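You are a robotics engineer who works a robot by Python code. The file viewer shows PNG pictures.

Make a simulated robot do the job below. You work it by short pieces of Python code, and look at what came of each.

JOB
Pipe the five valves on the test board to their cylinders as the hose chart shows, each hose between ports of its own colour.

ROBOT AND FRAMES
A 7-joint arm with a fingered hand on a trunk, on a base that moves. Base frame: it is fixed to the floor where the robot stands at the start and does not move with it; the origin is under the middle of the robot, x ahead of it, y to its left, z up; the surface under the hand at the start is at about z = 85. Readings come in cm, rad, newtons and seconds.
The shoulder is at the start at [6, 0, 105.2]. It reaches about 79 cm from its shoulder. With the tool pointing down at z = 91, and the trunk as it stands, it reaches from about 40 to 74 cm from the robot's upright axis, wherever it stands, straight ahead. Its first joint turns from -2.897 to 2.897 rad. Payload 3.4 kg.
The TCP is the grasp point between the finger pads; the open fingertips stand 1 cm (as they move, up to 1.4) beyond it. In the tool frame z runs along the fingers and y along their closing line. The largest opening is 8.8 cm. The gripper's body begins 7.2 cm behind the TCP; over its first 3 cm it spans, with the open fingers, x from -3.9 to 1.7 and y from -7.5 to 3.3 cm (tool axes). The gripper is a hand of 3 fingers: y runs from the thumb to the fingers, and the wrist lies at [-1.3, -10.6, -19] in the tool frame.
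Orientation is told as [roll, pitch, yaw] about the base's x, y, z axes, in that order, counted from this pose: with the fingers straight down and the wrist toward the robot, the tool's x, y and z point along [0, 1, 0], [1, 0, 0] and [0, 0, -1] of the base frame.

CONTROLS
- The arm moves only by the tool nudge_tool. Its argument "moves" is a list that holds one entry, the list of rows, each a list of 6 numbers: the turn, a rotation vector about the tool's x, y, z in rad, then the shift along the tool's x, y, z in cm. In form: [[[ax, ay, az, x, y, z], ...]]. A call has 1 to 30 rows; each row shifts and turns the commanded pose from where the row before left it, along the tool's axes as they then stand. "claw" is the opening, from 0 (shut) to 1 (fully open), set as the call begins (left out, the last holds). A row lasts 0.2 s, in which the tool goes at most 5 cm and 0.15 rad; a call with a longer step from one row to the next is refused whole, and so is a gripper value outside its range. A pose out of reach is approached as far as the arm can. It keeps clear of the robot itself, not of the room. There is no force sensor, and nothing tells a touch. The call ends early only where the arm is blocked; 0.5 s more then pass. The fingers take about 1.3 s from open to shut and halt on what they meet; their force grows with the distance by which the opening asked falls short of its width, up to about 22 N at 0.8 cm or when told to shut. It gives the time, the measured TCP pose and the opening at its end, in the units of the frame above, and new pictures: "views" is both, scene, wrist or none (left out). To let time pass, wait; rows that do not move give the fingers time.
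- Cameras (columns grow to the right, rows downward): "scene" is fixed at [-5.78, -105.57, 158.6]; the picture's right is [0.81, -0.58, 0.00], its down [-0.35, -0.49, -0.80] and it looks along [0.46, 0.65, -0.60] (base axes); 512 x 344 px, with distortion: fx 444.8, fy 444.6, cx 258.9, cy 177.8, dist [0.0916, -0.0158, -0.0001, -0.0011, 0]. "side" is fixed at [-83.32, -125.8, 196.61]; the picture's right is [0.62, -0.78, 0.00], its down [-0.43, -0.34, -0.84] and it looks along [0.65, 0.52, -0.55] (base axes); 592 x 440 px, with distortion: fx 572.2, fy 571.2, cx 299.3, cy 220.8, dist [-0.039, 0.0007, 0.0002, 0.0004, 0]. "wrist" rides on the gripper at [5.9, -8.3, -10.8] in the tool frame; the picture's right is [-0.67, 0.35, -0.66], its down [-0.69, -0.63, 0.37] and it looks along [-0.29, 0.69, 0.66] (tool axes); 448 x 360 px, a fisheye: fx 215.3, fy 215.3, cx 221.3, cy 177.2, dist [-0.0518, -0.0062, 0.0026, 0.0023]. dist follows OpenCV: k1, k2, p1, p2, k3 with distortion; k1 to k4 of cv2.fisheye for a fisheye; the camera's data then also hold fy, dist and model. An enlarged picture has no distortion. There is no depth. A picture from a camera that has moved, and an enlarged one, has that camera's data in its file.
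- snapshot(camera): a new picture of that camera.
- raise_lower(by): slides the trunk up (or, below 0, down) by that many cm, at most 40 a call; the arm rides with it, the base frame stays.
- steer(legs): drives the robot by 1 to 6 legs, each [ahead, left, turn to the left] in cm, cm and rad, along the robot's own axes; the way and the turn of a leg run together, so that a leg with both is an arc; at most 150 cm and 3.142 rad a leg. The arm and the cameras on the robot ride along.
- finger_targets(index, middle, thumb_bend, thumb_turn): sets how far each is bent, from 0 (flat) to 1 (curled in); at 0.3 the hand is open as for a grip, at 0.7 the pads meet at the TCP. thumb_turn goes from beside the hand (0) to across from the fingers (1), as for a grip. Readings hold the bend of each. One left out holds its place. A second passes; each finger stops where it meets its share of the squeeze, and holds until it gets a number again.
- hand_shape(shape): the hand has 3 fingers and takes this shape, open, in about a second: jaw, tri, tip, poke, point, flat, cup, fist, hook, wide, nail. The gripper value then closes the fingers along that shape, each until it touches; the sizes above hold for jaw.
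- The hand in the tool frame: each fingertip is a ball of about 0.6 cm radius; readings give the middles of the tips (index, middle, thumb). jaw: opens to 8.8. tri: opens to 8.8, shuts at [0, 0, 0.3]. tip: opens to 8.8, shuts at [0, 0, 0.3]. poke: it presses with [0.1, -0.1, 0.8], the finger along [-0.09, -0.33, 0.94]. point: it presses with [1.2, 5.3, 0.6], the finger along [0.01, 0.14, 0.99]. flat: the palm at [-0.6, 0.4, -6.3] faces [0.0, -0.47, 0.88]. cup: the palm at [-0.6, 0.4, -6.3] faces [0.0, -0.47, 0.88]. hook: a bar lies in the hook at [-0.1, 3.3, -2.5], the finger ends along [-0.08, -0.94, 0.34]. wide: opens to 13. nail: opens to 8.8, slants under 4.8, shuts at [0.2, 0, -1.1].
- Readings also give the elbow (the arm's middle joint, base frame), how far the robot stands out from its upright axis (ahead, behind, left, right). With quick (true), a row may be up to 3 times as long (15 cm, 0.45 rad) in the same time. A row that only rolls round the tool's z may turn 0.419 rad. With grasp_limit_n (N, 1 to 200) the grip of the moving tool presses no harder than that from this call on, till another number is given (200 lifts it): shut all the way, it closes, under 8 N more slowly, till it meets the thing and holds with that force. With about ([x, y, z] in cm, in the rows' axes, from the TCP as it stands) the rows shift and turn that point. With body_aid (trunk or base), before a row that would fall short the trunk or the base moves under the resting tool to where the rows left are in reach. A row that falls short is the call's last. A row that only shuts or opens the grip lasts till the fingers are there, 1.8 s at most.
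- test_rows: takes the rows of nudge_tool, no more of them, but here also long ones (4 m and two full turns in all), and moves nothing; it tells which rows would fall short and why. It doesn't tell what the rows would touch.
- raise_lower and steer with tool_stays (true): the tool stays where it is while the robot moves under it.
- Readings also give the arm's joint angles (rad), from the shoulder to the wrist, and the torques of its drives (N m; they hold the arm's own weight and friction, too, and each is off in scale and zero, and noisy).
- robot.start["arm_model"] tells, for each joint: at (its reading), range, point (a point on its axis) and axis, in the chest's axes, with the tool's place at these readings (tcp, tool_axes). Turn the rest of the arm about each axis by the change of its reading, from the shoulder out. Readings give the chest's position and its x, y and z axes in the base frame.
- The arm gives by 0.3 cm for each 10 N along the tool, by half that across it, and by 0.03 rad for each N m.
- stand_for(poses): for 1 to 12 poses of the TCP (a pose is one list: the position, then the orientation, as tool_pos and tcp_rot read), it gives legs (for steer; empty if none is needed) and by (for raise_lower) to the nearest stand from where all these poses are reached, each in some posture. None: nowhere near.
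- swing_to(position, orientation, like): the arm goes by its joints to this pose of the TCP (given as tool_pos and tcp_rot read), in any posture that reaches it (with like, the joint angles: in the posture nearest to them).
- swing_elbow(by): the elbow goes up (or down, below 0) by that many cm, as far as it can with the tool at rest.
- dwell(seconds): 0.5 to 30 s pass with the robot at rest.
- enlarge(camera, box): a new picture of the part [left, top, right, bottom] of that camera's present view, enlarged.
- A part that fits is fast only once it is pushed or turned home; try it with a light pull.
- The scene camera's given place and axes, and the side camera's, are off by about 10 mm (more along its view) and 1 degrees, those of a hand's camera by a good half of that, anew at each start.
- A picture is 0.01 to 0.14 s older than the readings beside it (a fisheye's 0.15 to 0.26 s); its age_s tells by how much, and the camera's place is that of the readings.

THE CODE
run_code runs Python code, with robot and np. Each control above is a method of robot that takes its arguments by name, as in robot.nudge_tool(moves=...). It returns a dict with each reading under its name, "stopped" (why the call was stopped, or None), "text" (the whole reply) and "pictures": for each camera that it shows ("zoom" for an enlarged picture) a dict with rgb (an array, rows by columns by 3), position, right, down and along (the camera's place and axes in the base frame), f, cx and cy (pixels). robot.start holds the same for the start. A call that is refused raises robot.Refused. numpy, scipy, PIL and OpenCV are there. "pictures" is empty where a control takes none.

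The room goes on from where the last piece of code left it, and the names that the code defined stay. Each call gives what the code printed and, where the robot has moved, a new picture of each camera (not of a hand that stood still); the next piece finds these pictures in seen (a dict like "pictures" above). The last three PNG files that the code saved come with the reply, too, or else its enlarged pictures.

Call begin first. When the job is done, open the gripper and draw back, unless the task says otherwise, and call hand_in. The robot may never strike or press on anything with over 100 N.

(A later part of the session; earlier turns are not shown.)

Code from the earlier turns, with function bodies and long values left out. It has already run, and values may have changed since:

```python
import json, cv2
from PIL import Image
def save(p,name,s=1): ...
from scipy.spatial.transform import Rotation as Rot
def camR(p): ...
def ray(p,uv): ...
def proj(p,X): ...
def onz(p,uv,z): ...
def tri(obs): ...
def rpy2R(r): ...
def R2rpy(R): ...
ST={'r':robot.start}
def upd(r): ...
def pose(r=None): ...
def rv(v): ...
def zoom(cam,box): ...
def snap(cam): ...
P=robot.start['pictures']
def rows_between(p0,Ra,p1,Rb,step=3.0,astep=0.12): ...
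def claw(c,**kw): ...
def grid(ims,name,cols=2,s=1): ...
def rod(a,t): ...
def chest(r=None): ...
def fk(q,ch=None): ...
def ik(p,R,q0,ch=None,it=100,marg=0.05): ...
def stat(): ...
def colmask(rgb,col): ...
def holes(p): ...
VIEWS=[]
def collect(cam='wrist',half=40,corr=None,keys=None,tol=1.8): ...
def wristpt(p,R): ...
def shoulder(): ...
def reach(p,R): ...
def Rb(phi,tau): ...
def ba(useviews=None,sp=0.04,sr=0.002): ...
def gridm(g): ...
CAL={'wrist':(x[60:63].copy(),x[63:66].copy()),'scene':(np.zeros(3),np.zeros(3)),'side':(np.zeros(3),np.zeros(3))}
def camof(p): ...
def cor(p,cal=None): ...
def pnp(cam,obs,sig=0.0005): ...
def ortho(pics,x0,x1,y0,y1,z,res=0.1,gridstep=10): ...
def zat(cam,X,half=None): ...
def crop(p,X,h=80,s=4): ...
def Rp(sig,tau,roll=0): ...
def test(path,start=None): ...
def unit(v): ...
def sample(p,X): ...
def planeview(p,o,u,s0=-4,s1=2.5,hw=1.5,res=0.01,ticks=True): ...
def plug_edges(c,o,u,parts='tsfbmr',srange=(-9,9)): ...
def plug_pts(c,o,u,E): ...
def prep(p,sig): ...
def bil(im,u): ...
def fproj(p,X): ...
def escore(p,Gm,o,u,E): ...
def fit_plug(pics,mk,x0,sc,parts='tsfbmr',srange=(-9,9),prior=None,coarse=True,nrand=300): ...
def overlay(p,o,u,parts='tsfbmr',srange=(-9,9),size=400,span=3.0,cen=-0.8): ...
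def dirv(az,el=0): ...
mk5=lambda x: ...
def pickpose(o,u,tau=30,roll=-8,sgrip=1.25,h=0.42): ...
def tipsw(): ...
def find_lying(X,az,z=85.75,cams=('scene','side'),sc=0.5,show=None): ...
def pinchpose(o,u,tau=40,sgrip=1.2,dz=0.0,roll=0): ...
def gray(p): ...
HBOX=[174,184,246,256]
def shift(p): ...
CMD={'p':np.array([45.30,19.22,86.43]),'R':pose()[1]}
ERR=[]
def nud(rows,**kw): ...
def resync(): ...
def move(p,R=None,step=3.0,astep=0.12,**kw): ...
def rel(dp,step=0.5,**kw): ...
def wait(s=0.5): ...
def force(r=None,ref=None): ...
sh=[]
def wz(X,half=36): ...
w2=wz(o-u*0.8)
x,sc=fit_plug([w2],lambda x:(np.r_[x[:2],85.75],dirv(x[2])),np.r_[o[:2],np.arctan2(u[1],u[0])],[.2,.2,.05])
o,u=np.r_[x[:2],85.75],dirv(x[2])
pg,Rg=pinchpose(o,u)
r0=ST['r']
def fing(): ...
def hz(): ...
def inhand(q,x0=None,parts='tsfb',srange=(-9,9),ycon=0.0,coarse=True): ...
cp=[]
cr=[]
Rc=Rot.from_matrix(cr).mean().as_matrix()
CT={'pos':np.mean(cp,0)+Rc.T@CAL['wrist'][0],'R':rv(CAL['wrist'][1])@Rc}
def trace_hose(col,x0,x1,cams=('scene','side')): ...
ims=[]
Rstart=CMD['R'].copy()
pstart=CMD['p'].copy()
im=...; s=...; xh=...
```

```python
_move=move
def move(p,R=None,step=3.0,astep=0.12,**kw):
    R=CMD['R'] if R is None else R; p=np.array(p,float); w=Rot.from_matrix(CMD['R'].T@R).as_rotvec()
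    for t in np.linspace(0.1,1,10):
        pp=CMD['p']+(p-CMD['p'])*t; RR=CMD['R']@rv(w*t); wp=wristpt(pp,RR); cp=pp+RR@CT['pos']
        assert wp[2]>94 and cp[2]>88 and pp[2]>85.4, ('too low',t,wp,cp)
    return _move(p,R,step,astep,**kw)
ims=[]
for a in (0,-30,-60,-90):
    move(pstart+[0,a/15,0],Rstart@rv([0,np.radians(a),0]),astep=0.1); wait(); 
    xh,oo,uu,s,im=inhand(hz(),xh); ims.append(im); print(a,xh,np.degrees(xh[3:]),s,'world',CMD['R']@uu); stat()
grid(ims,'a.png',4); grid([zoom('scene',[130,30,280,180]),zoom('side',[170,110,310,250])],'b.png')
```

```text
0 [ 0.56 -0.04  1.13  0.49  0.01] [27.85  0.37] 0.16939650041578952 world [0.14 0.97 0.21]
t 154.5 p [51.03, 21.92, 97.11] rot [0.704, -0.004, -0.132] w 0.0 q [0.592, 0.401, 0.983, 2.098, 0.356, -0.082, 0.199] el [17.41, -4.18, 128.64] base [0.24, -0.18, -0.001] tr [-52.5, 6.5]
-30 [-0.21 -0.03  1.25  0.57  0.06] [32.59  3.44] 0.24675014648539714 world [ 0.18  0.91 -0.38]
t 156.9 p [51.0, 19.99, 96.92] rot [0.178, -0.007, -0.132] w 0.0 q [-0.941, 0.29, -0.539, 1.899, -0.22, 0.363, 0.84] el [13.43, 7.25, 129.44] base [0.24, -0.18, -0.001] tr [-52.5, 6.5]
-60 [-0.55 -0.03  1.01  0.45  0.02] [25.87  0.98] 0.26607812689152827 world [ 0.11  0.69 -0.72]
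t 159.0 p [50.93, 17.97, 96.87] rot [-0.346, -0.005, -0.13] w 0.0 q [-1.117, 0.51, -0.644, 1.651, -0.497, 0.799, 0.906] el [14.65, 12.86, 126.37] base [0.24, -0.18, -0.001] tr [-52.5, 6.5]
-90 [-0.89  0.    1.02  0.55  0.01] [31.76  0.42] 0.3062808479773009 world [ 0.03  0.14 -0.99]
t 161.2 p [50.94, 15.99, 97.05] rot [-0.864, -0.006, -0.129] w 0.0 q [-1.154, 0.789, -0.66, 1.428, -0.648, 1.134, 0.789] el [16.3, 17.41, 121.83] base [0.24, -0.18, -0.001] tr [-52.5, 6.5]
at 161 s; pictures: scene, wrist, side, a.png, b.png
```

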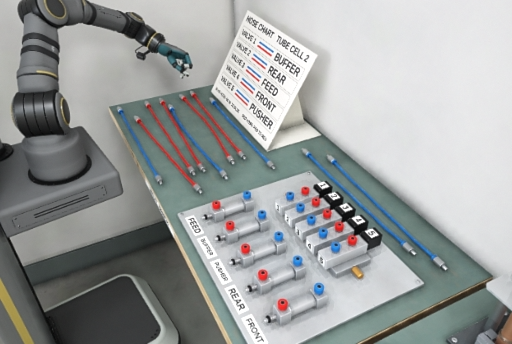

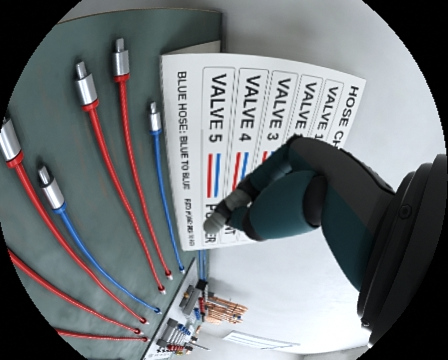

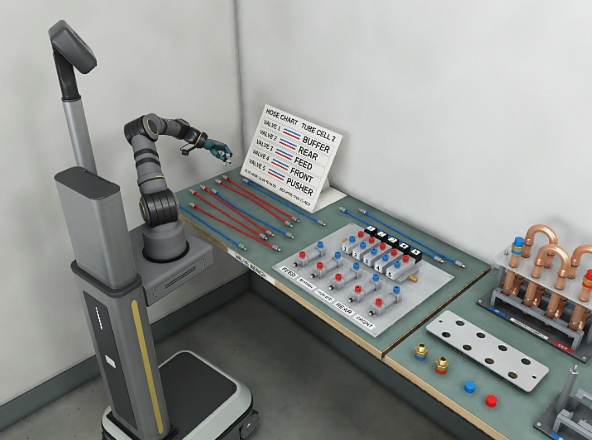

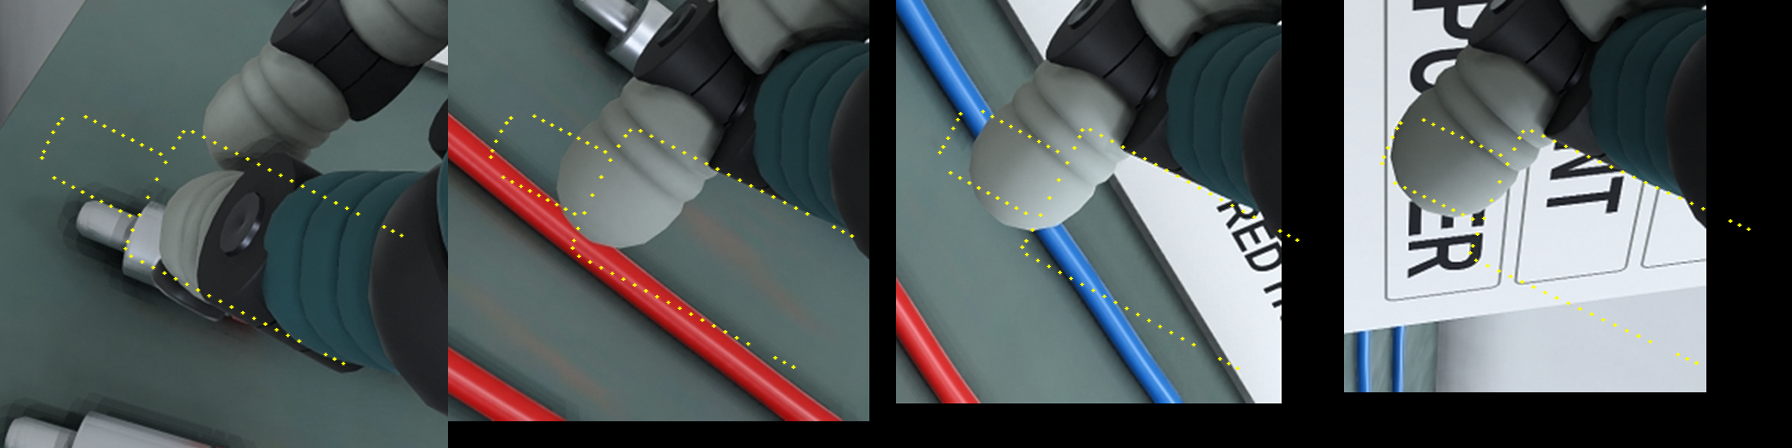

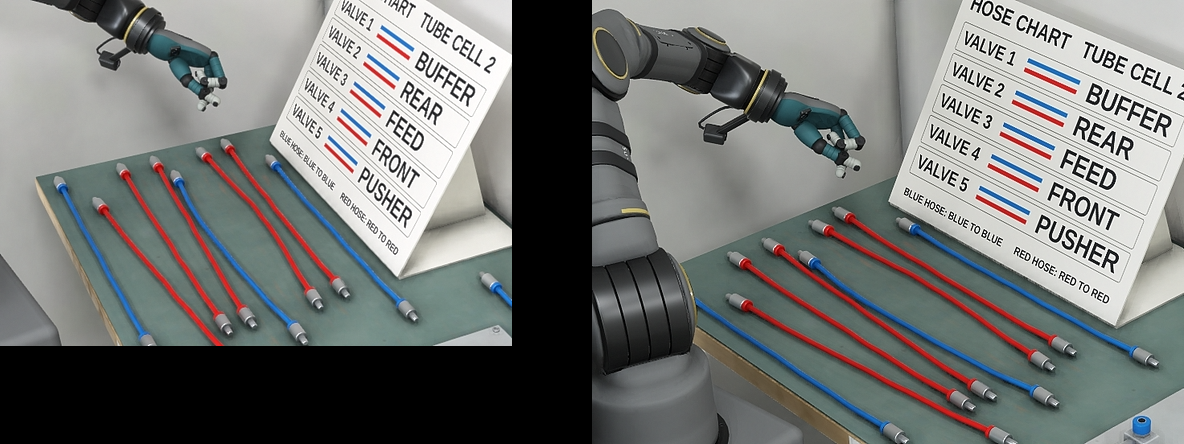

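```python
import glob
fs=sorted(glob.glob('pics/*zoom*')); print(fs[-24:])
sel=[]
for f in [f for f in fs if f.endswith('.png')][-22:]:
    im=np.array(Image.open(f).convert('RGB'))
    if im.shape[0]==448: sel.append((f,im))
print([s[0] for s in sel])
ims=[]
for f,im in sel[-10:-4]:
    im=im[40:400,20:448].copy(); im[::40,::3]=(255,255,0); im[::3,::40]=(255,255,0); ims.append(im)
grid(ims,'a.png',3)
upd(robot.hand_shape(shape='jaw')); claw(0.27)
```

```text
['pics/384_zoom.json', 'pics/384_zoom.png', 'pics/387_zoom.json', 'pics/387_zoom.png', 'pics/390_zoom.json', 'pics/390_zoom.png', 'pics/393_zoom.json', 'pics/393_zoom.png', 'pics/394_zoom.json', 'pics/394_zoom.png', 'pics/395_zoom.json', 'pics/395_zoom.png', 'pics/399_zoom.json', 'pics/399_zoom.png', 'pics/402_zoom.json', 'pics/402_zoom.png', 'pics/405_zoom.json', 'pics/405_zoom.png', 'pics/408_zoom.json', 'pics/408_zoom.png', 'pics/409_zoom.json', 'pics/409_zoom.png', 'pics/410_zoom.json', 'pics/410_zoom.png']
['pics/343_zoom.png', 'pics/354_zoom.png', 'pics/371_zoom.png', 'pics/376_zoom.png', 'pics/379_zoom.png', 'pics/382_zoom.png', 'pics/387_zoom.png', 'pics/390_zoom.png', 'pics/393_zoom.png', 'pics/399_zoom.png', 'pics/402_zoom.png', 'pics/405_zoom.png', 'pics/408_zoom.png']
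at 165 s; pictures: scene, wrist, side, a.png
```

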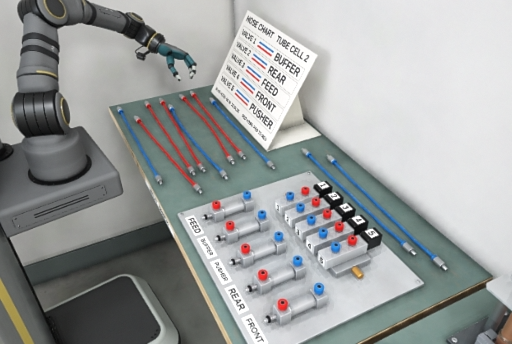

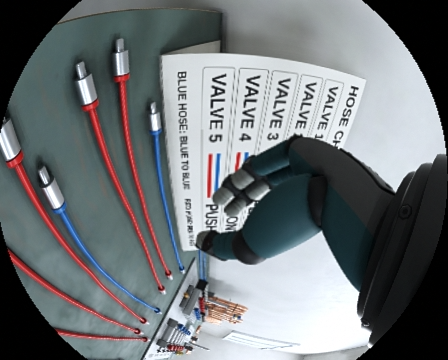

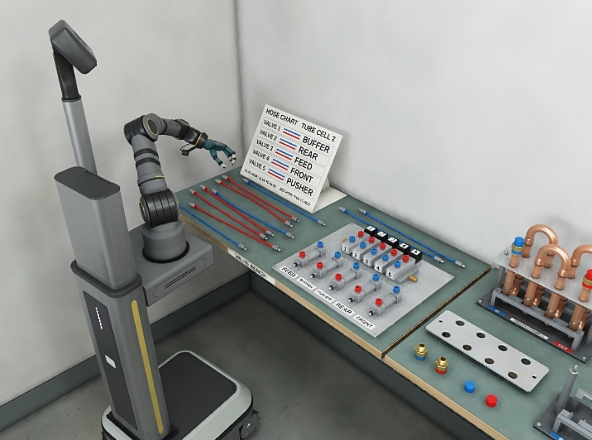

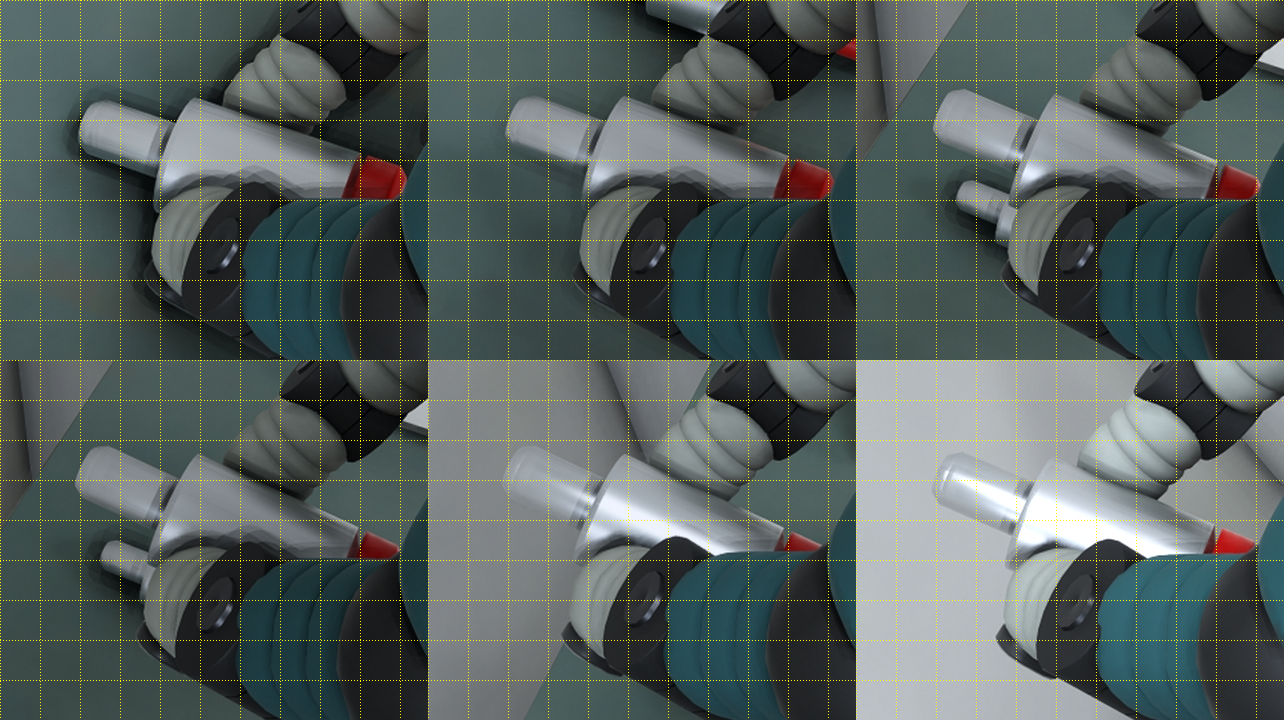

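```python
def ft(**k): return upd(robot.finger_targets(**k))
move([46,22,98],Rp(82,40)); stat()
for k in [dict(middle=0.3),dict(middle=0.15),dict(middle=0.0),dict(index=0.6,thumb_bend=0.6,middle=0.6),dict(index=0.64,thumb_bend=0.64,middle=0.64),dict(index=0.67,thumb_bend=0.67,middle=0.67),dict(index=0.6,thumb_bend=0.6,middle=0.45),dict(thumb_turn=0.9),dict(thumb_turn=1.0)]:
    r=ft(**k); print(k,r['width'],r['bend'],r['fingertips'])
print(r['text'])
sh=[]; o,u,s=find_lying([45.1,27.6],80,show=sh); print(o,u,s); grid(sh,'a.png')
```

```text
t 169.4 p [45.69, 22.14, 97.92] rot [0.696, -0.006, -0.141] w 2.29 q [0.862, 0.171, 1.271, 2.293, -0.229, -0.106, 0.944] el [12.12, -2.05, 130.5] base [0.24, -0.18, -0.001] tr [-52.5, 6.5]
{'middle': 0.3} 2.23 [0.59, 0.31, 0.59, 1.0] [[0.53, 1.82, 0.24], [-0.85, 4.84, 0.34], [-0.01, -1.91, 0.27]]
{'middle': 0.15} 2.23 [0.59, 0.16, 0.5, 1.0] [[0.53, 1.82, 0.24], [-1.04, 7.0, -0.31], [-0.01, -1.91, 0.27]]
{'middle': 0.0} 2.23 [0.59, 0.0, 0.49, 1.0] [[0.53, 1.82, 0.24], [-0.82, 8.92, -1.56], [-0.01, -1.91, 0.27]]
{'index': 0.6, 'thumb_bend': 0.6, 'middle': 0.6} 2.02 [0.6, 0.38, 0.61, 1.0] [[0.57, 1.67, 0.28], [-1.03, 3.79, 0.98], [-0.05, -1.88, 0.4]]
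{'index': 0.64, 'thumb_bend': 0.64, 'middle': 0.64} 1.15 [0.64, 0.64, 0.64, 1.0] [[0.49, 1.2, 0.26], [-0.81, 1.25, 0.27], [-0.02, -1.36, 0.27]]
{'index': 0.67, 'thumb_bend': 0.67, 'middle': 0.67} 0.48 [0.67, 0.66, 0.67, 1.0] [[0.56, 0.86, 0.33], [-0.88, 1.02, 0.3], [-0.03, -0.93, 0.29]]
{'index': 0.6, 'thumb_bend': 0.6, 'middle': 0.45} 2.01 [0.6, 0.45, 0.6, 1.0] [[0.56, 1.68, 0.31], [-0.85, 3.39, 0.31], [0.06, -1.8, 0.28]]
{'thumb_turn': 0.9} 2.14 [0.6, 0.45, 0.58, 0.93] [[0.56, 1.68, 0.31], [-0.85, 3.39, 0.31], [1.03, -1.87, 0.3]]
{'thumb_turn': 1.0} 2.0 [0.6, 0.45, 0.59, 1.0] [[0.56, 1.68, 0.31], [-0.85, 3.39, 0.31], [0.06, -1.86, 0.24]]
time_s: 178.3
tool_pos: [45.7, 22.12, 97.9]
tcp_rot: [0.697, -0.006, -0.143]
width: 2.0
shape: fingers
bend: [0.6, 0.45, 0.59, 1.0]
fingertips: [[0.56, 1.68, 0.31], [-0.85, 3.39, 0.31], [0.06, -1.86, 0.24]]
joint angles: [0.862, 0.173, 1.269, 2.293, -0.23, -0.106, 0.944]
joint torques: [0.36, -2.93, 0.62, -5.3, 0.06, -0.59, -0.04]
elbow: [12.01, -1.89, 130.55]
trunk travel left (down, up): [-52.5, 6.5]
robot x, y, heading: [0.24, -0.18, -0.001]
stands out: [51.3, 24.5, 23.8, 23.7]
chest position: [-0.01, 0.12, 105.18]
chest axes: [[1.0, 0.0, 0.0004], [0.0, 1.0, -0.0007], [-0.0004, 0.0007, 1.0]]
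[44.62 26.22 85.75] [0.18 0.98 0.  ] 0.15610915327915104
at 178 s; pictures: scene, wrist, side, a.png
```

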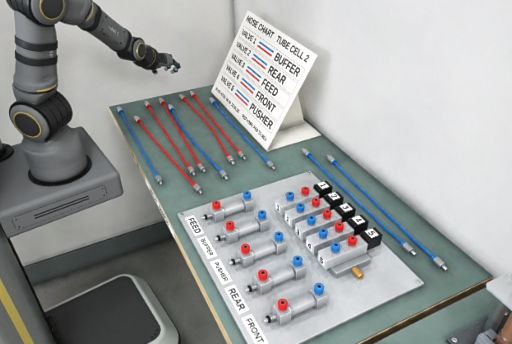

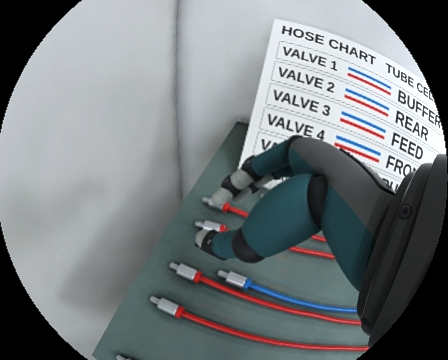

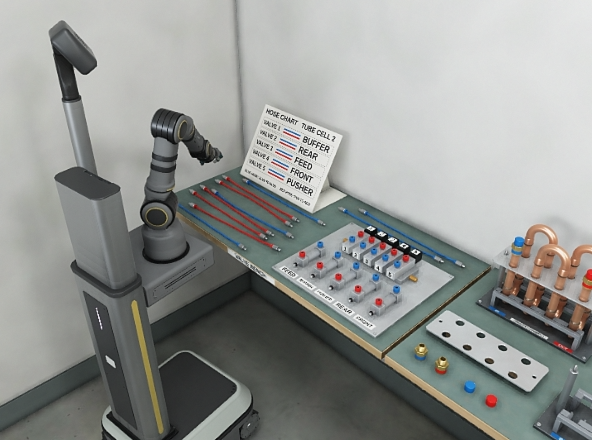

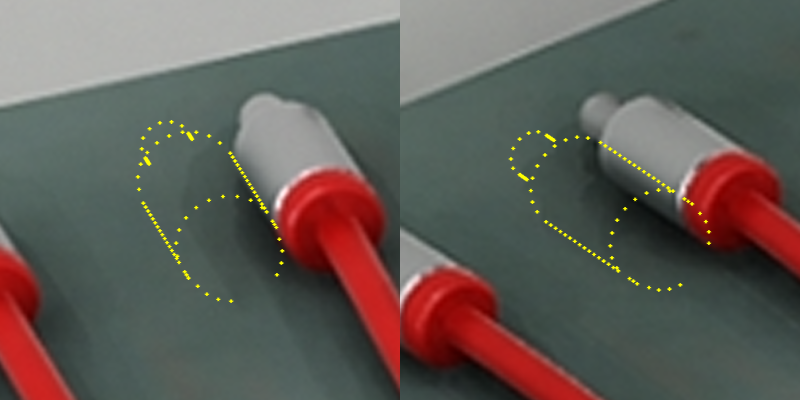

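```python
def coarse_plug(pics,X,az,col,z,rad=3.0,daz=30):
    g=np.arange(-rad,rad+.01,0.15); A=np.radians(az+np.arange(-daz,daz+1,6.))
    gx,gy,ga=[v.ravel() for v in np.meshgrid(g,g,A)]; U=np.c_[np.cos(ga),np.sin(ga),0*ga]
    Cn=np.c_[X[0]+gx,X[1]+gy,np.full(len(gx),z)]; O=Cn+U*1.2; sc=np.zeros(len(gx))
    for p in pics:
        m=cv2.GaussianBlur(colmask(p['rgb'],col).astype(np.float32),(0,0),2)[...,None]
        V=np.cross(U,O-p['position']); V/=np.linalg.norm(V,axis=1,keepdims=True)
        for s,l,w in [(-2.45,.52,1.5),(-2.45,-.52,1.5),(-2.45,0,1),(-2.45,.9,-1),(-2.45,-.9,-1),(-3.7,0,1),(-4.6,0,1),(-4,.55,-.5),(-4,-.55,-.5),(-1.0,0,-1.5),(-.3,0,-1),(-1.3,.5,-.5),(-1.3,-.5,-.5)]:
            sc+=w*bil(m,fproj(p,O+s*U+l*V))[:,0]
    i=sc.argmax(); return O[i],ga[i],sc[i]/len(pics)
def find_lying(X,az,col,z=85.75,cams=('scene','side'),rad=3.0,daz=30,show=None,pics=None):
    "X near the middle of a plug's body lying at height z, az (deg) of its stem"
    X=np.r_[X[:2],z]; pics=pics or [zat(c,X,None if rad<4 else 40) for c in cams]
    o,a,cs=coarse_plug(pics,X,az,col,z,rad,daz)
    x,s=fit_plug(pics,lambda x:(np.r_[x[:2],z],dirv(x[2])),np.r_[o[:2],a],[.25,.25,0.12],nrand=400)
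    o,u=np.r_[x[:2],z],dirv(x[2])
    if show is not None: show+= [overlay(p,o,u,size=300) for p in pics]
    print('plug',o,'az %.1f'%np.degrees(x[2]),'scores %.1f %.2f'%(cs,s)); return o,u
ZT=85.08
def pick2pose(o,u,tau=50,roll=4,sgrip=1.15,yo=1.8):
    "thumb ball on the surface, plug midway between thumb and index"
    sig=np.degrees(np.arctan2(u[1],u[0])); R=Rp(sig,tau,-roll); mid=R@np.array([0.27,0,0.28]); th=R@np.array([0.02,-1.4,0.28])
    p=o-sgrip*u-mid; p[2]=(o[2]-85.75)+ZT+0.6-th[2]; return p,R
sh=[]; o,u=find_lying([45.5,26],80,'r',show=sh)
pg,Rg=pick2pose(o,u); print(pg)
ft(index=0.58,thumb_bend=0.585,middle=0.2); fing()
move(pg+[0,0,6],Rg); move(pg+[0,0,1.0],Rg,step=1.5); wait(); stat(); print(np.mean(ERR[-4:],0)); print(tipsw())
o,u=find_lying(o-1.2*u,np.degrees(np.arctan2(u[1],u[0])),'r',rad=0.6,daz=6,show=sh,pics=[wz(o-u*0.8)])
pg,Rg=pick2pose(o,u); print(pg)
def touchdown(pg,Rg,start=0.35,maxd=0.35,thr=3.0):
    move(pg+[0,0,start],Rg,step=0.5); wait(); r0=ST['r']; z=start
    while z>-maxd:
        rel([0,0,-0.1]); z-=0.1; F=force(ST['r'],r0); print('  %.2f'%CMD['p'][2],ST['r']['tool_pos'][2],tipsw()[:,2],F)
        if F[2]>thr: return True
    return False
touchdown(pg,Rg)
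sh.append(cv2.resize(hz()['rgb'],(300,300))); grid(sh,'a.png',4)
```

```text
plug [46.11 26.29 85.75] az 80.9 scores 5.4 0.46
[45.87 24.78 85.94]
w 2.55 [0.57, 0.21, 0.51, 1.0] [[0.49, 2.05, 0.32], [-1.02, 6.27, 0.15], [0.06, -1.96, 0.32]]
t 183.0 p [45.9, 24.91, 87.08] rot [0.884, -0.086, -0.158] w 2.55 q [0.311, 0.688, 0.719, 2.316, -0.098, -0.74, 0.585] el [24.18, -3.5, 123.72] base [0.24, -0.18, -0.001] tr [-52.5, 6.5]
[-0.17  0.13 -0.03  0.   -0.01  0.  ]
[[47.99 25.14 87.43]
 [52.22 23.26 86.93]
 [44.03 25.5  86.76]]
plug [45.89 26.28 85.75] az 80.9 scores 1.5 0.35
[45.65 24.76 85.94]
  86.19 86.04 [86.37 85.91 85.74] [ 0.79  2.22 -5.84]
  86.09 86.16 [86.49 85.83 85.93] [ 0.69  2.25 -4.11]
  85.99 86.18 [86.51 85.85 85.89] [ 1.41  6.38 -2.15]
  85.89 85.95 [86.27 85.6  85.76] [-0.08  5.91  0.26]
  85.79 85.92 [86.25 85.58 85.73] [-0.88  5.51  3.55]
at 188 s; pictures: scene, wrist, side, a.png
```

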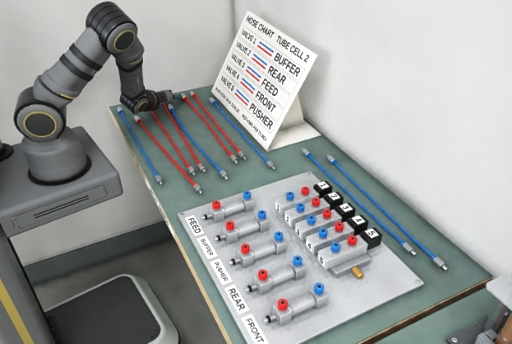

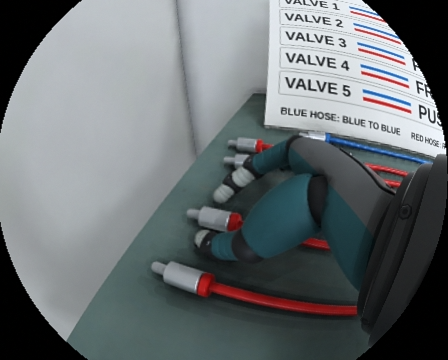

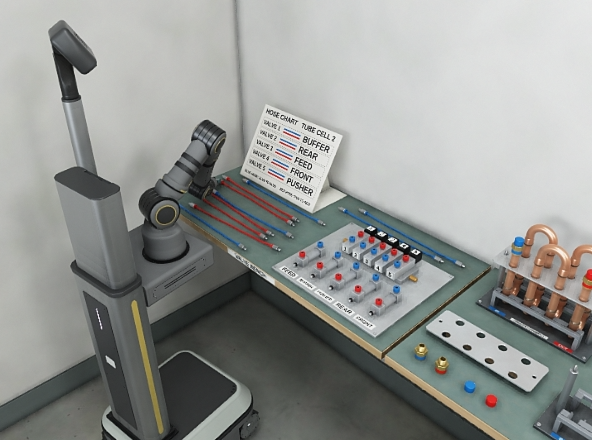

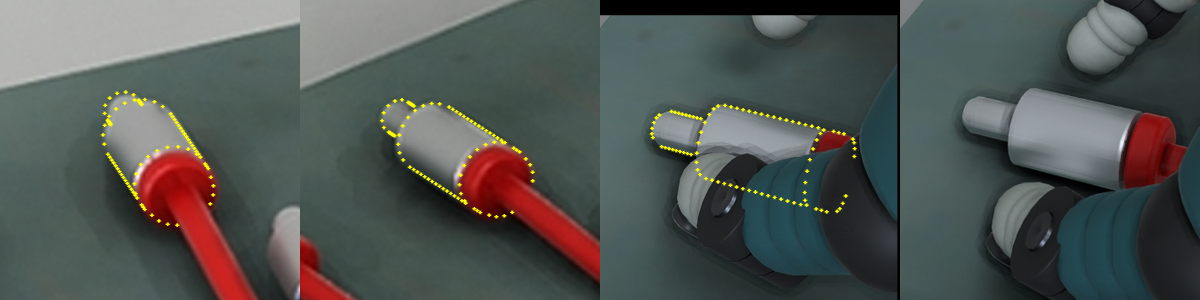

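```python
move(np.r_[CMD['p'][:2],85.95],step=0.3)
ims=[]
def look(tag,**k):
    global xh
    q=hz(); xh,oo,uu,s,im=inhand(q,xh,**k); r=ST['r']
    cv2.putText(im,tag,(5,20),0,0.6,(0,255,255),2); ims.append(im)
    print(tag,'t',r['time_s'],'o',oo,'tau,psi',np.degrees(xh[3:]),'sc %.2f'%s,'w',r['width'],r['bend'][:3],np.array(r['fingertips']).round(2).tolist()); return oo,uu
xh=np.array([1.0,0,1.16,np.radians(50),0])
ft(index=0.665,thumb_bend=0.665); look('pinch')
rel([0,0,2.0],step=0.7); look('lift')
ft(middle=0.665); wait(); look('middle')
wait(5); look('5s')
wait(10); look('15s')
grid(ims,'a.png',3)
```

```text
pinch t 190.2 o [0.5  0.05 1.44] tau,psi [51.11 -1.77] sc 0.42 w 0.98 [0.68, 0.2, 0.65] [[0.56, 0.96, 0.32], [-1.01, 6.44, 0.06], [-0.02, -1.49, 0.31]]
lift t 191.3 o [0.28 0.08 1.03] tau,psi [78.34  4.17] sc 0.13 w 0.65 [0.67, 0.2, 0.68] [[0.46, 0.98, 0.3], [-1.01, 6.44, 0.06], [0.03, -1.11, 0.18]]
middle t 193.2 o [ 0.29 -0.01  0.83] tau,psi [81.62 -0.34] sc 0.17 w 0.65 [0.67, 0.66, 0.67] [[0.46, 0.98, 0.3], [-0.91, 0.98, 0.28], [0.03, -1.11, 0.18]]
5s t 198.2 o [ 0.29 -0.01  0.84] tau,psi [81.39 -0.68] sc 0.17 w 0.65 [0.67, 0.66, 0.67] [[0.46, 0.98, 0.3], [-0.91, 0.98, 0.28], [0.03, -1.11, 0.18]]
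15s t 208.2 o [ 0.29 -0.01  0.84] tau,psi [81.34 -0.69] sc 0.17 w 0.65 [0.67, 0.66, 0.67] [[0.46, 0.98, 0.3], [-0.91, 0.98, 0.28], [0.03, -1.11, 0.18]]
at 208 s; pictures: scene, wrist, side, a.png
```

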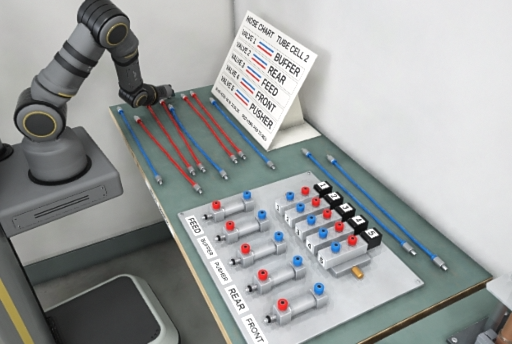

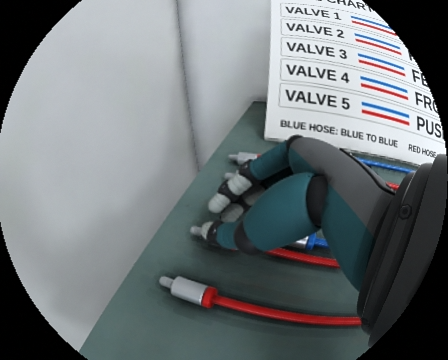

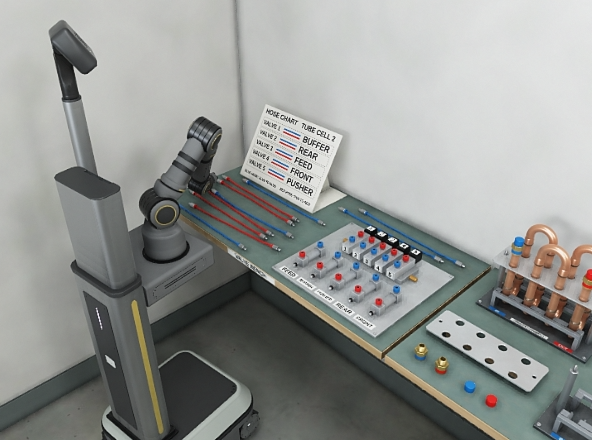

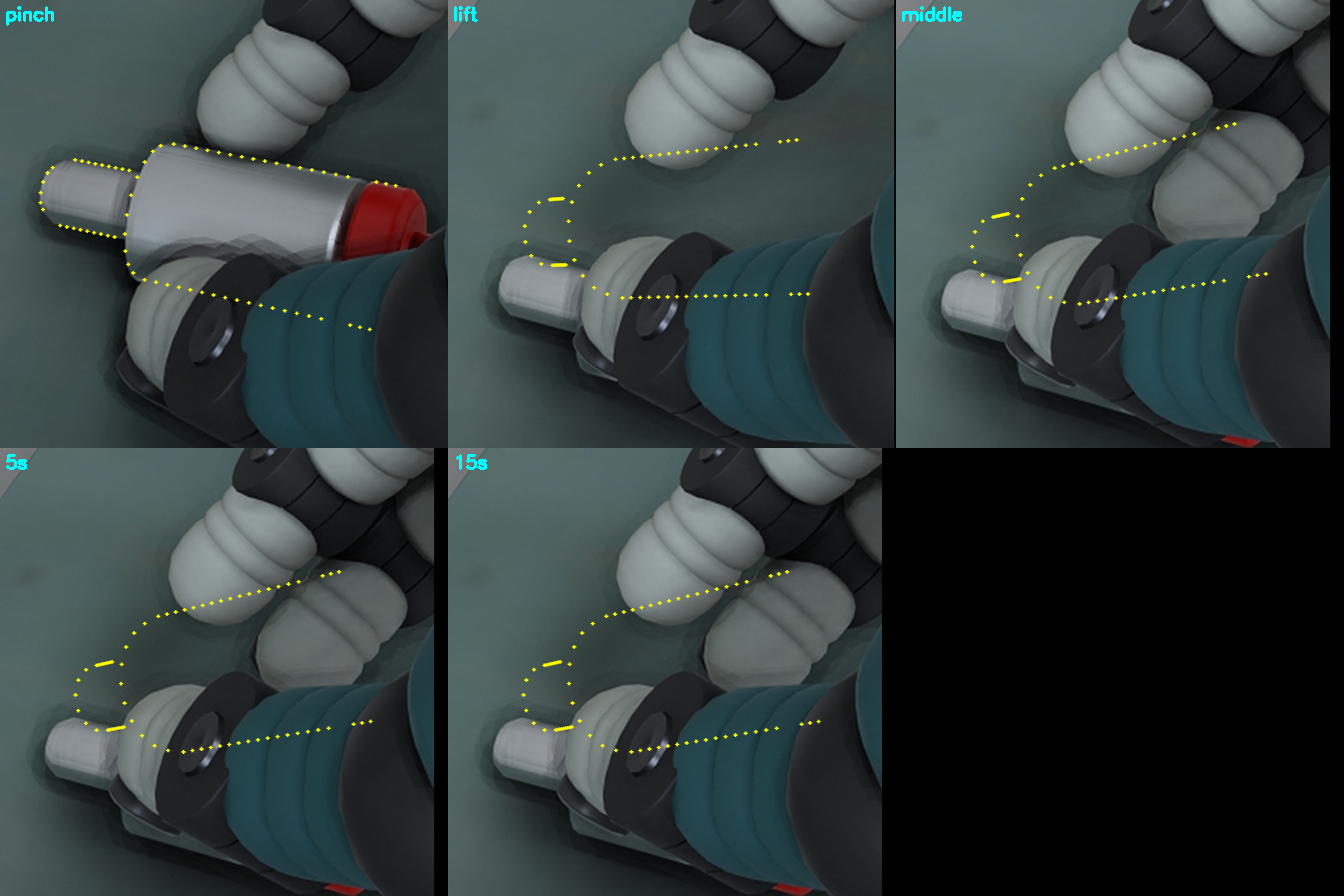

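```python
ft(index=0.58,thumb_bend=0.585,middle=0.2); wait(); nud([[0]*6],grasp_limit_n=10); fing()
move(pg+[0,0,0.6],Rg,step=0.7); wait(); sh=[]
o,u=find_lying(o-1.2*u,np.degrees(np.arctan2(u[1],u[0])),'r',rad=0.6,daz=6,show=sh,pics=[wz(o-u*0.8)])
pg,Rg=pick2pose(o,u); print(pg,np.mean(ERR[-6:],0))
move(np.r_[pg[:2],86.3],Rg); move(np.r_[pg[:2],86.03],Rg,step=0.2); wait(); print(tipsw()[:,2])
ims=[]; xh=np.array([1.0,0,1.16,np.radians(50),0])
ft(index=0.70,thumb_bend=0.70); look('pinch'); wait(); look('pinch+')
rel([0,0,1.5],step=0.7); look('lift')
if ST['r']['width']>0.6:
    ft(middle=0.675); wait(); look('middle')
    wait(5); look('5s')
    wait(10); look('15s')
grid(ims,'a.png',3)
```

```text
w 2.51 [0.57, 0.2, 0.49, 1.0] [[0.57, 2.0, 0.34], [-0.86, 6.4, -0.05], [-0.04, -2.04, 0.37]]
plug [46.19 26.42 85.75] az 81.8 scores 2.8 0.45
[45.97 24.9  85.94] [-0.14  0.18 -0.    0.01 -0.01  0.  ]
[86.36 85.84 85.77]
pinch t 215.2 o [0.47 0.   1.13] tau,psi [50.88  0.85] sc 0.46 w 1.11 [0.66, 0.2, 0.62] [[0.46, 1.0, 0.36], [-0.86, 6.4, -0.05], [-0.02, -1.68, 0.33]]
pinch+ t 215.7 o [0.37 0.02 1.38] tau,psi [50.21 -1.3 ] sc 0.41 w 0.81 [0.69, 0.2, 0.62] [[0.52, 0.62, 0.4], [-0.86, 6.4, -0.05], [-0.02, -1.68, 0.33]]
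lift t 217.1 o [-0.04  0.09  1.7 ] tau,psi [80.5   3.27] sc 0.25 w 0.45 [0.69, 0.2, 0.65] [[0.54, 0.55, 0.35], [-0.86, 6.4, -0.05], [-0.12, -1.2, 0.26]]
at 217 s; pictures: scene, wrist, side, a.png
```

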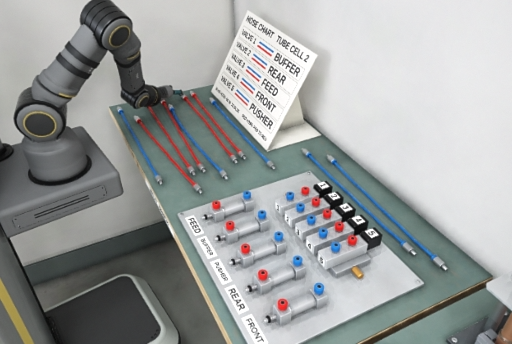

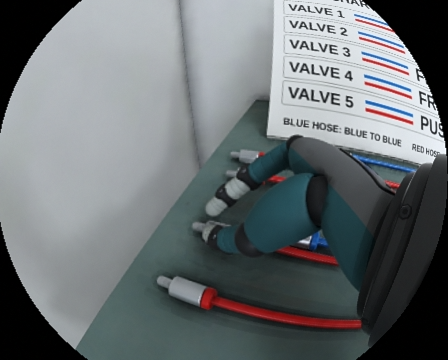

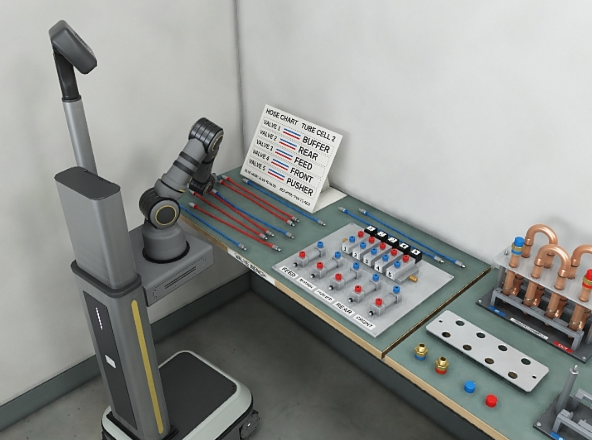

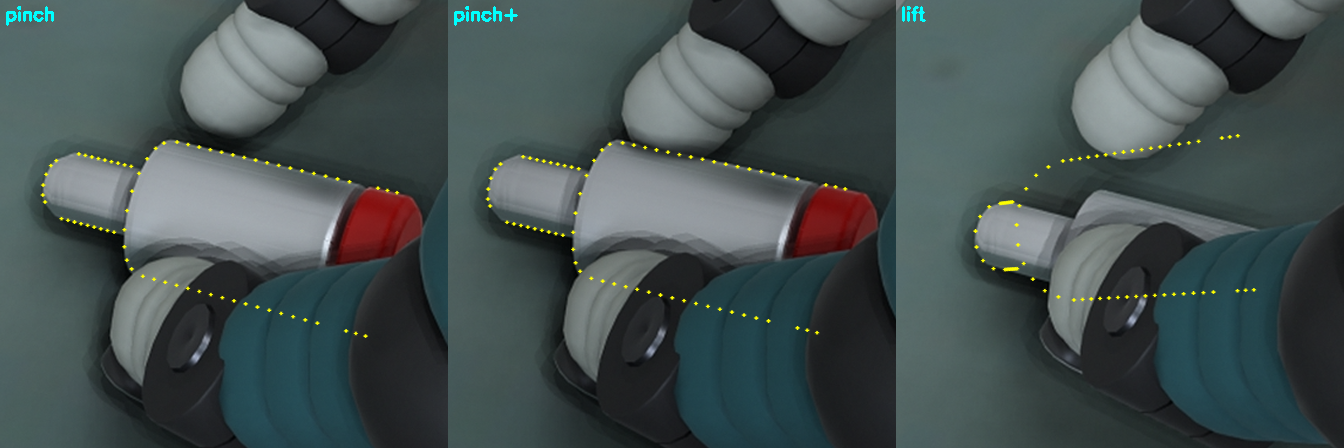

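```python
def tcam(q):
    t=dict(q); t.pop('_R',None); t['position']=CT['pos']; t['right'],t['down'],t['along']=CT['R']; return t
def draw_tips(q,T,r=0.6):
    im=q['rgb'].copy()
    for c in T:
        d=unit(c-q['position']); e1=unit(np.cross(d,[0.1,0.2,1])); e2=np.cross(d,e1)
        for a in np.linspace(0,2*np.pi,30):
            uv=proj(q,c+r*(np.cos(a)*e1+np.sin(a)*e2)); cv2.circle(im,(int(uv[0]*16),int(uv[1]*16)),18,(255,0,255),-1,cv2.LINE_AA,4)
    return im
ims=[]
rel([0,0,5],step=2)
for k in [dict(index=0.58,thumb_bend=0.585,middle=0.58),dict(index=0.64,thumb_bend=0.64,middle=0.64)]:
    ft(**k); wait(1); fing(); ims.append(draw_tips(tcam(hz()),np.array(ST['r']['fingertips'])))
move(CMD['p']+[0,-3,6],Rp(82,-40)); wait(); stat()
for c in ('scene','side'):
    q=crop(zat(c,CMD['p']),CMD['p'],112,2); ims.append(draw_tips(q,tipsw()))
grid(ims,'a.png',2)
```

```text
w 2.5 [0.57, 0.57, 0.58, 1.0] [[0.55, 1.92, 0.33], [-0.87, 2.02, 0.46], [0.09, -1.88, 0.16]]
w 1.14 [0.64, 0.64, 0.63, 1.0] [[0.49, 1.39, 0.29], [-0.91, 1.22, 0.42], [0.02, -1.4, 0.35]]
t 226.2 p [45.92, 22.09, 98.48] rot [-0.693, -0.008, -0.14] w 1.14 q [-0.691, 0.586, 0.206, 1.473, 2.108, -1.424, -2.019] el [18.78, 11.65, 125.03] base [0.24, -0.18, -0.001] tr [-52.5, 6.5]
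at 226 s; pictures: scene, wrist, side, a.png
```

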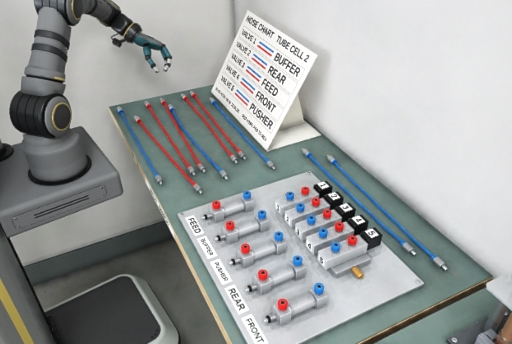

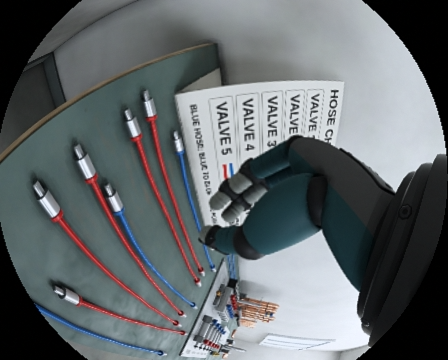

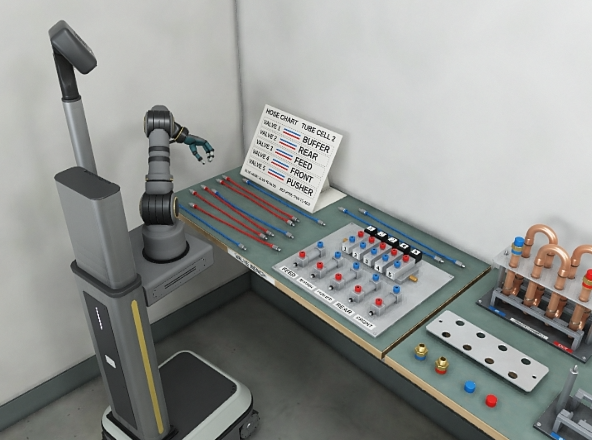

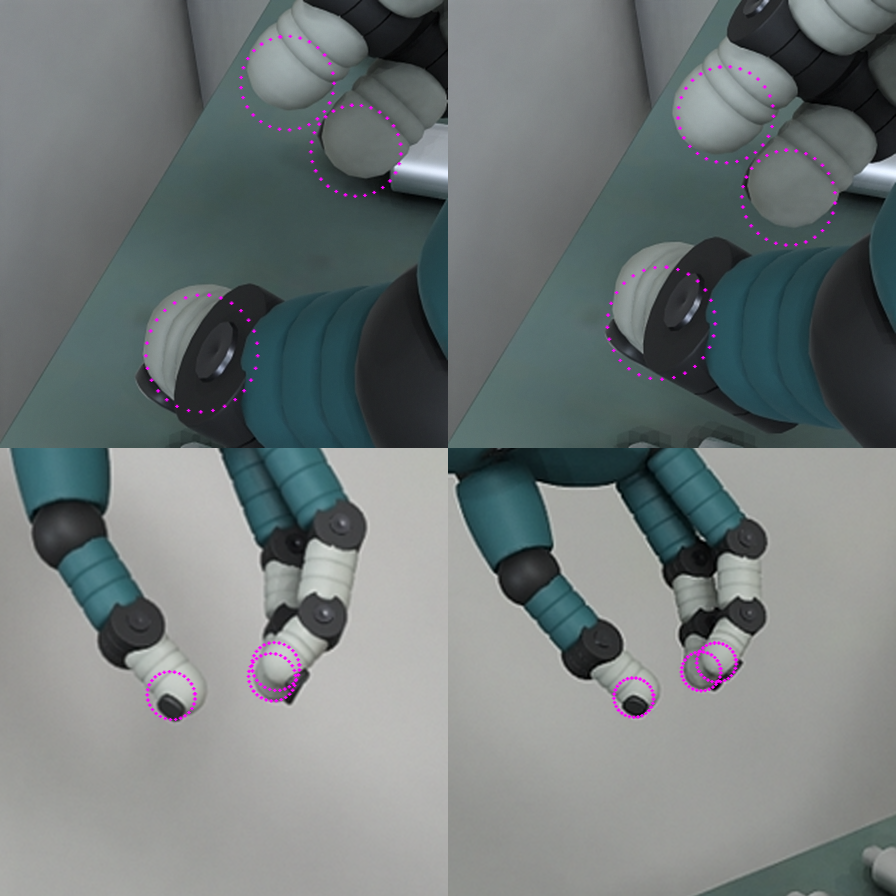

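```python
def fit_ball(q,c,a0,a1,r0=0.58):
    "fit a circle to the fingertip outline between image angles a0..a1 (deg); returns centre px and radius in cm"
    Gm=prep(q,1.5); uv=proj(q,c); k=q['f']/((c-q['position'])@q['along']); A=np.radians(np.linspace(a0,a1,40)); N=np.c_[np.cos(A),np.sin(A)]
    best=(0,)
    for r in np.arange(0.48,0.72,0.02):
        for dx in np.arange(-20,21,1.5):
            for dy in np.arange(-32,8,1.5):
                g=bil(Gm,uv+[dx,dy]+r*k*N); gn=np.linalg.norm(g[:,:3]*N[:,:1]+g[:,3:]*N[:,1:],axis=1); s=(gn/(gn+30)).mean()
                if s>best[0]: best=(s,dx/k,dy/k,r)
    return best
move([46,20,97],Rp(82,10)); res=[]
for b in (0.56,0.6,0.63,0.58,0.62,0.565,0.61,0.64):
    ft(index=b,thumb_bend=b,middle=b); wait(); q=tcam(hz()); T=np.array(ST['r']['fingertips'])
    res.append(np.r_[fit_ball(q,T[0],40,215),fit_ball(q,T[1],30,170),T.ravel()]); print(b,res[-1])
res=np.array(res); print(np.median(res,0)); save(draw_tips(q,T),'a.png')
```

```text
0.56 [ 0.51 -0.05 -0.12  0.56  0.66  0.07 -0.23  0.6   0.49  2.15  0.34 -0.87  2.02  0.33 -0.01 -2.13  0.4 ]
0.6 [ 0.62 -0.03 -0.18  0.56  0.62  0.05 -0.26  0.58  0.5   1.68  0.31 -0.96  1.64  0.38  0.03 -1.78  0.36]
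0.63 [ 0.47 -0.06 -0.16  0.56  0.55 -0.05 -0.22  0.64  0.48  1.37  0.28 -0.94  1.39  0.3  -0.03 -1.48  0.36]
0.58 [ 0.53 -0.05 -0.2   0.56  0.7  -0.07 -0.24  0.62  0.5   1.97  0.29 -0.96  1.97  0.25 -0.01 -2.11  0.31]
0.62 [ 0.5   0.03 -0.25  0.58  0.56  0.07 -0.18  0.58  0.48  1.43  0.41 -0.92  1.47  0.41 -0.04 -1.57  0.33]
0.565 [ 0.5   0.05 -0.14  0.56  0.66 -0.03 -0.15  0.58  0.57  2.12  0.39 -0.93  2.12  0.29 -0.04 -2.13  0.34]
0.61 [ 0.52  0.01 -0.18  0.56  0.57 -0.05 -0.08  0.6   0.49  1.61  0.42 -0.89  1.7   0.23  0.04 -1.67  0.24]
0.64 [ 0.43 -0.03 -0.08  0.56  0.54  0.07 -0.3   0.66  0.56  1.3   0.3  -0.89  1.22  0.37  0.02 -1.28  0.29]
[ 0.51 -0.03 -0.17  0.56  0.6   0.01 -0.22  0.6   0.49  1.65  0.33 -0.93  1.67  0.32 -0.01 -1.73  0.34]
at 241 s; pictures: scene, wrist, side, a.png
```

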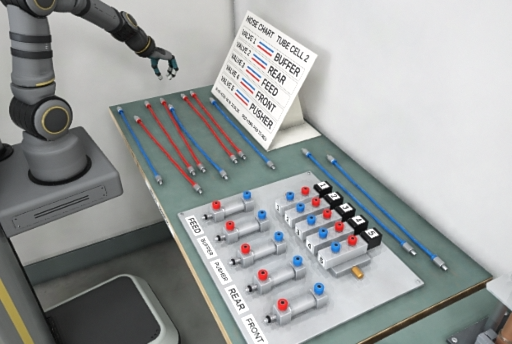

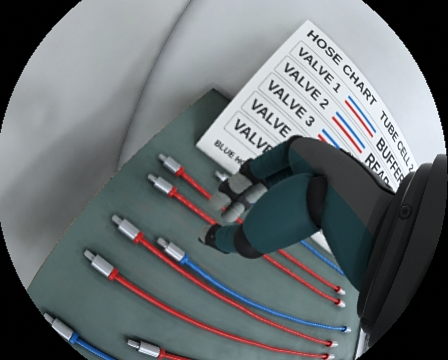

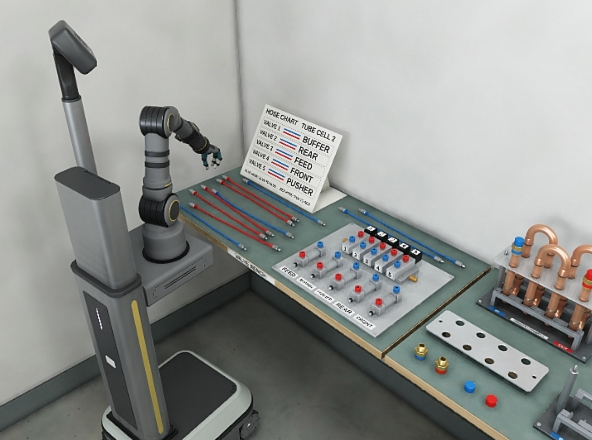

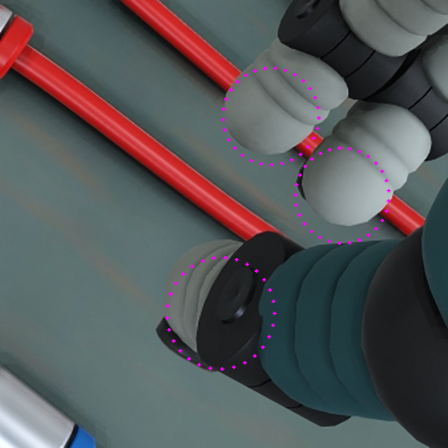

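```python
CT['pos']=CT['pos']+0.19*CT['R'][1]; print(CT['pos'])
def est():
    e=np.mean(ERR[-5:],0) if ERR else np.zeros(6)
    return CMD['p']+e[:3],pose()[1]
def wcam(q,pr=None):
    p,R=pr or est(); t=dict(q); t.pop('_R',None); t['position']=p+R@CT['pos']; t['right'],t['down'],t['along']=CT['R']@R.T; t['corrected']=True; return t
WF={k:v for k,v in P['wrist'].items() if k!='rgb'}
def wz(X,half=36):
    u=proj(wcam(WF),X); u=np.clip(u,half,[448-half,360-half]); return wcam(zoom('wrist',[u[0]-half,u[1]-half,u[0]+half,u[1]+half]))
def bias(n=5): return np.mean(ERR[-n:],0)[:3]
def azd(u): return np.degrees(np.arctan2(u[1],u[0]))
sh=[]; o,u=find_lying([45.9,25.2],81,'r',show=sh)
pg,Rg=pick2pose(o,u,tau=50,roll=0)
ft(index=0.58,thumb_bend=0.585,middle=0.05); wait(); fing()
move(pg+[0,0,6],Rg); move(pg+[0,0,1.5],Rg,step=1.5); move(pg+[0,0,1.0],Rg); move(pg+[0,0,0.7],Rg); wait(); stat(); print(bias(3),tipsw()[:,2])
o,u=find_lying(o-1.2*u,azd(u),'r',rad=0.6,daz=6,show=sh,pics=[wz(o-u*0.8)])
pg,Rg=pick2pose(o,u,tau=50,roll=0); pg[:2]-=bias()[:2]; print(pg)
move(np.r_[pg[:2],86.35],Rg); move(np.r_[pg[:2],86.03],Rg,step=0.2); wait(); print(tipsw()[:,2])
ims=[]; xh=np.array([1.0,0,1.16,np.radians(50),0]); look('open')
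ft(index=0.76,thumb_bend=0.76); wait(); look('pinch')
rel([0,0,1.5],step=0.7); look('lift')
if ST['r']['width']>0.6:
    ft(middle=0.675); wait(1.2); look('middle')
    wait(5); look('5s')
    wait(10); look('15s')
grid(ims,'a.png',3)
```

```text
[  5.88  -8.24 -10.8 ]
plug [46.34 26.14 85.75] az 81.0 scores 5.4 0.44
w 2.52 [0.57, 0.29, 0.59, 1.0] [[0.46, 1.99, 0.41], [-0.91, 5.08, 0.76], [-0.03, -2.02, 0.31]]
t 247.8 p [45.93, 24.7, 86.4] rot [0.877, -0.005, -0.155] w 2.52 q [-1.152, 0.723, -0.77, 2.286, 2.712, 0.885, -1.382] el [15.86, 16.42, 123.09] base [0.24, -0.18, -0.001] tr [-52.5, 6.5]
[-0.19  0.09 -0.11] [86.5  86.45 86.17]
plug [46.01 26.05 85.75] az 81.0 scores 2.5 0.42
[45.92 24.42 85.84]
[86.16 86.03 85.85]
open t 250.3 o [ 0.79 -0.03  1.31] tau,psi [51.38  1.03] sc 0.60 w 2.49 [0.57, 0.04, 0.52] [[0.46, 1.99, 0.41], [-0.97, 8.42, -1.11], [0.0, -2.0, 0.33]]
pinch t 252.2 o [ 0.56 -0.22  1.62] tau,psi [50.77 -0.78] sc 0.40 w 0.6 [0.73, 0.05, 0.49] [[0.55, 0.37, -0.29], [-0.97, 8.42, -1.11], [-0.12, -1.62, 0.2]]
lift t 253.4 o [-0.21  0.03  1.92] tau,psi [51.95  1.25] sc 0.41 w 0.0 [0.75, 0.05, 0.66] [[0.45, -0.03, -0.46], [-0.97, 8.42, -1.11], [-0.06, -1.1, 0.23]]
at 253 s; pictures: scene, wrist, side, a.png
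```

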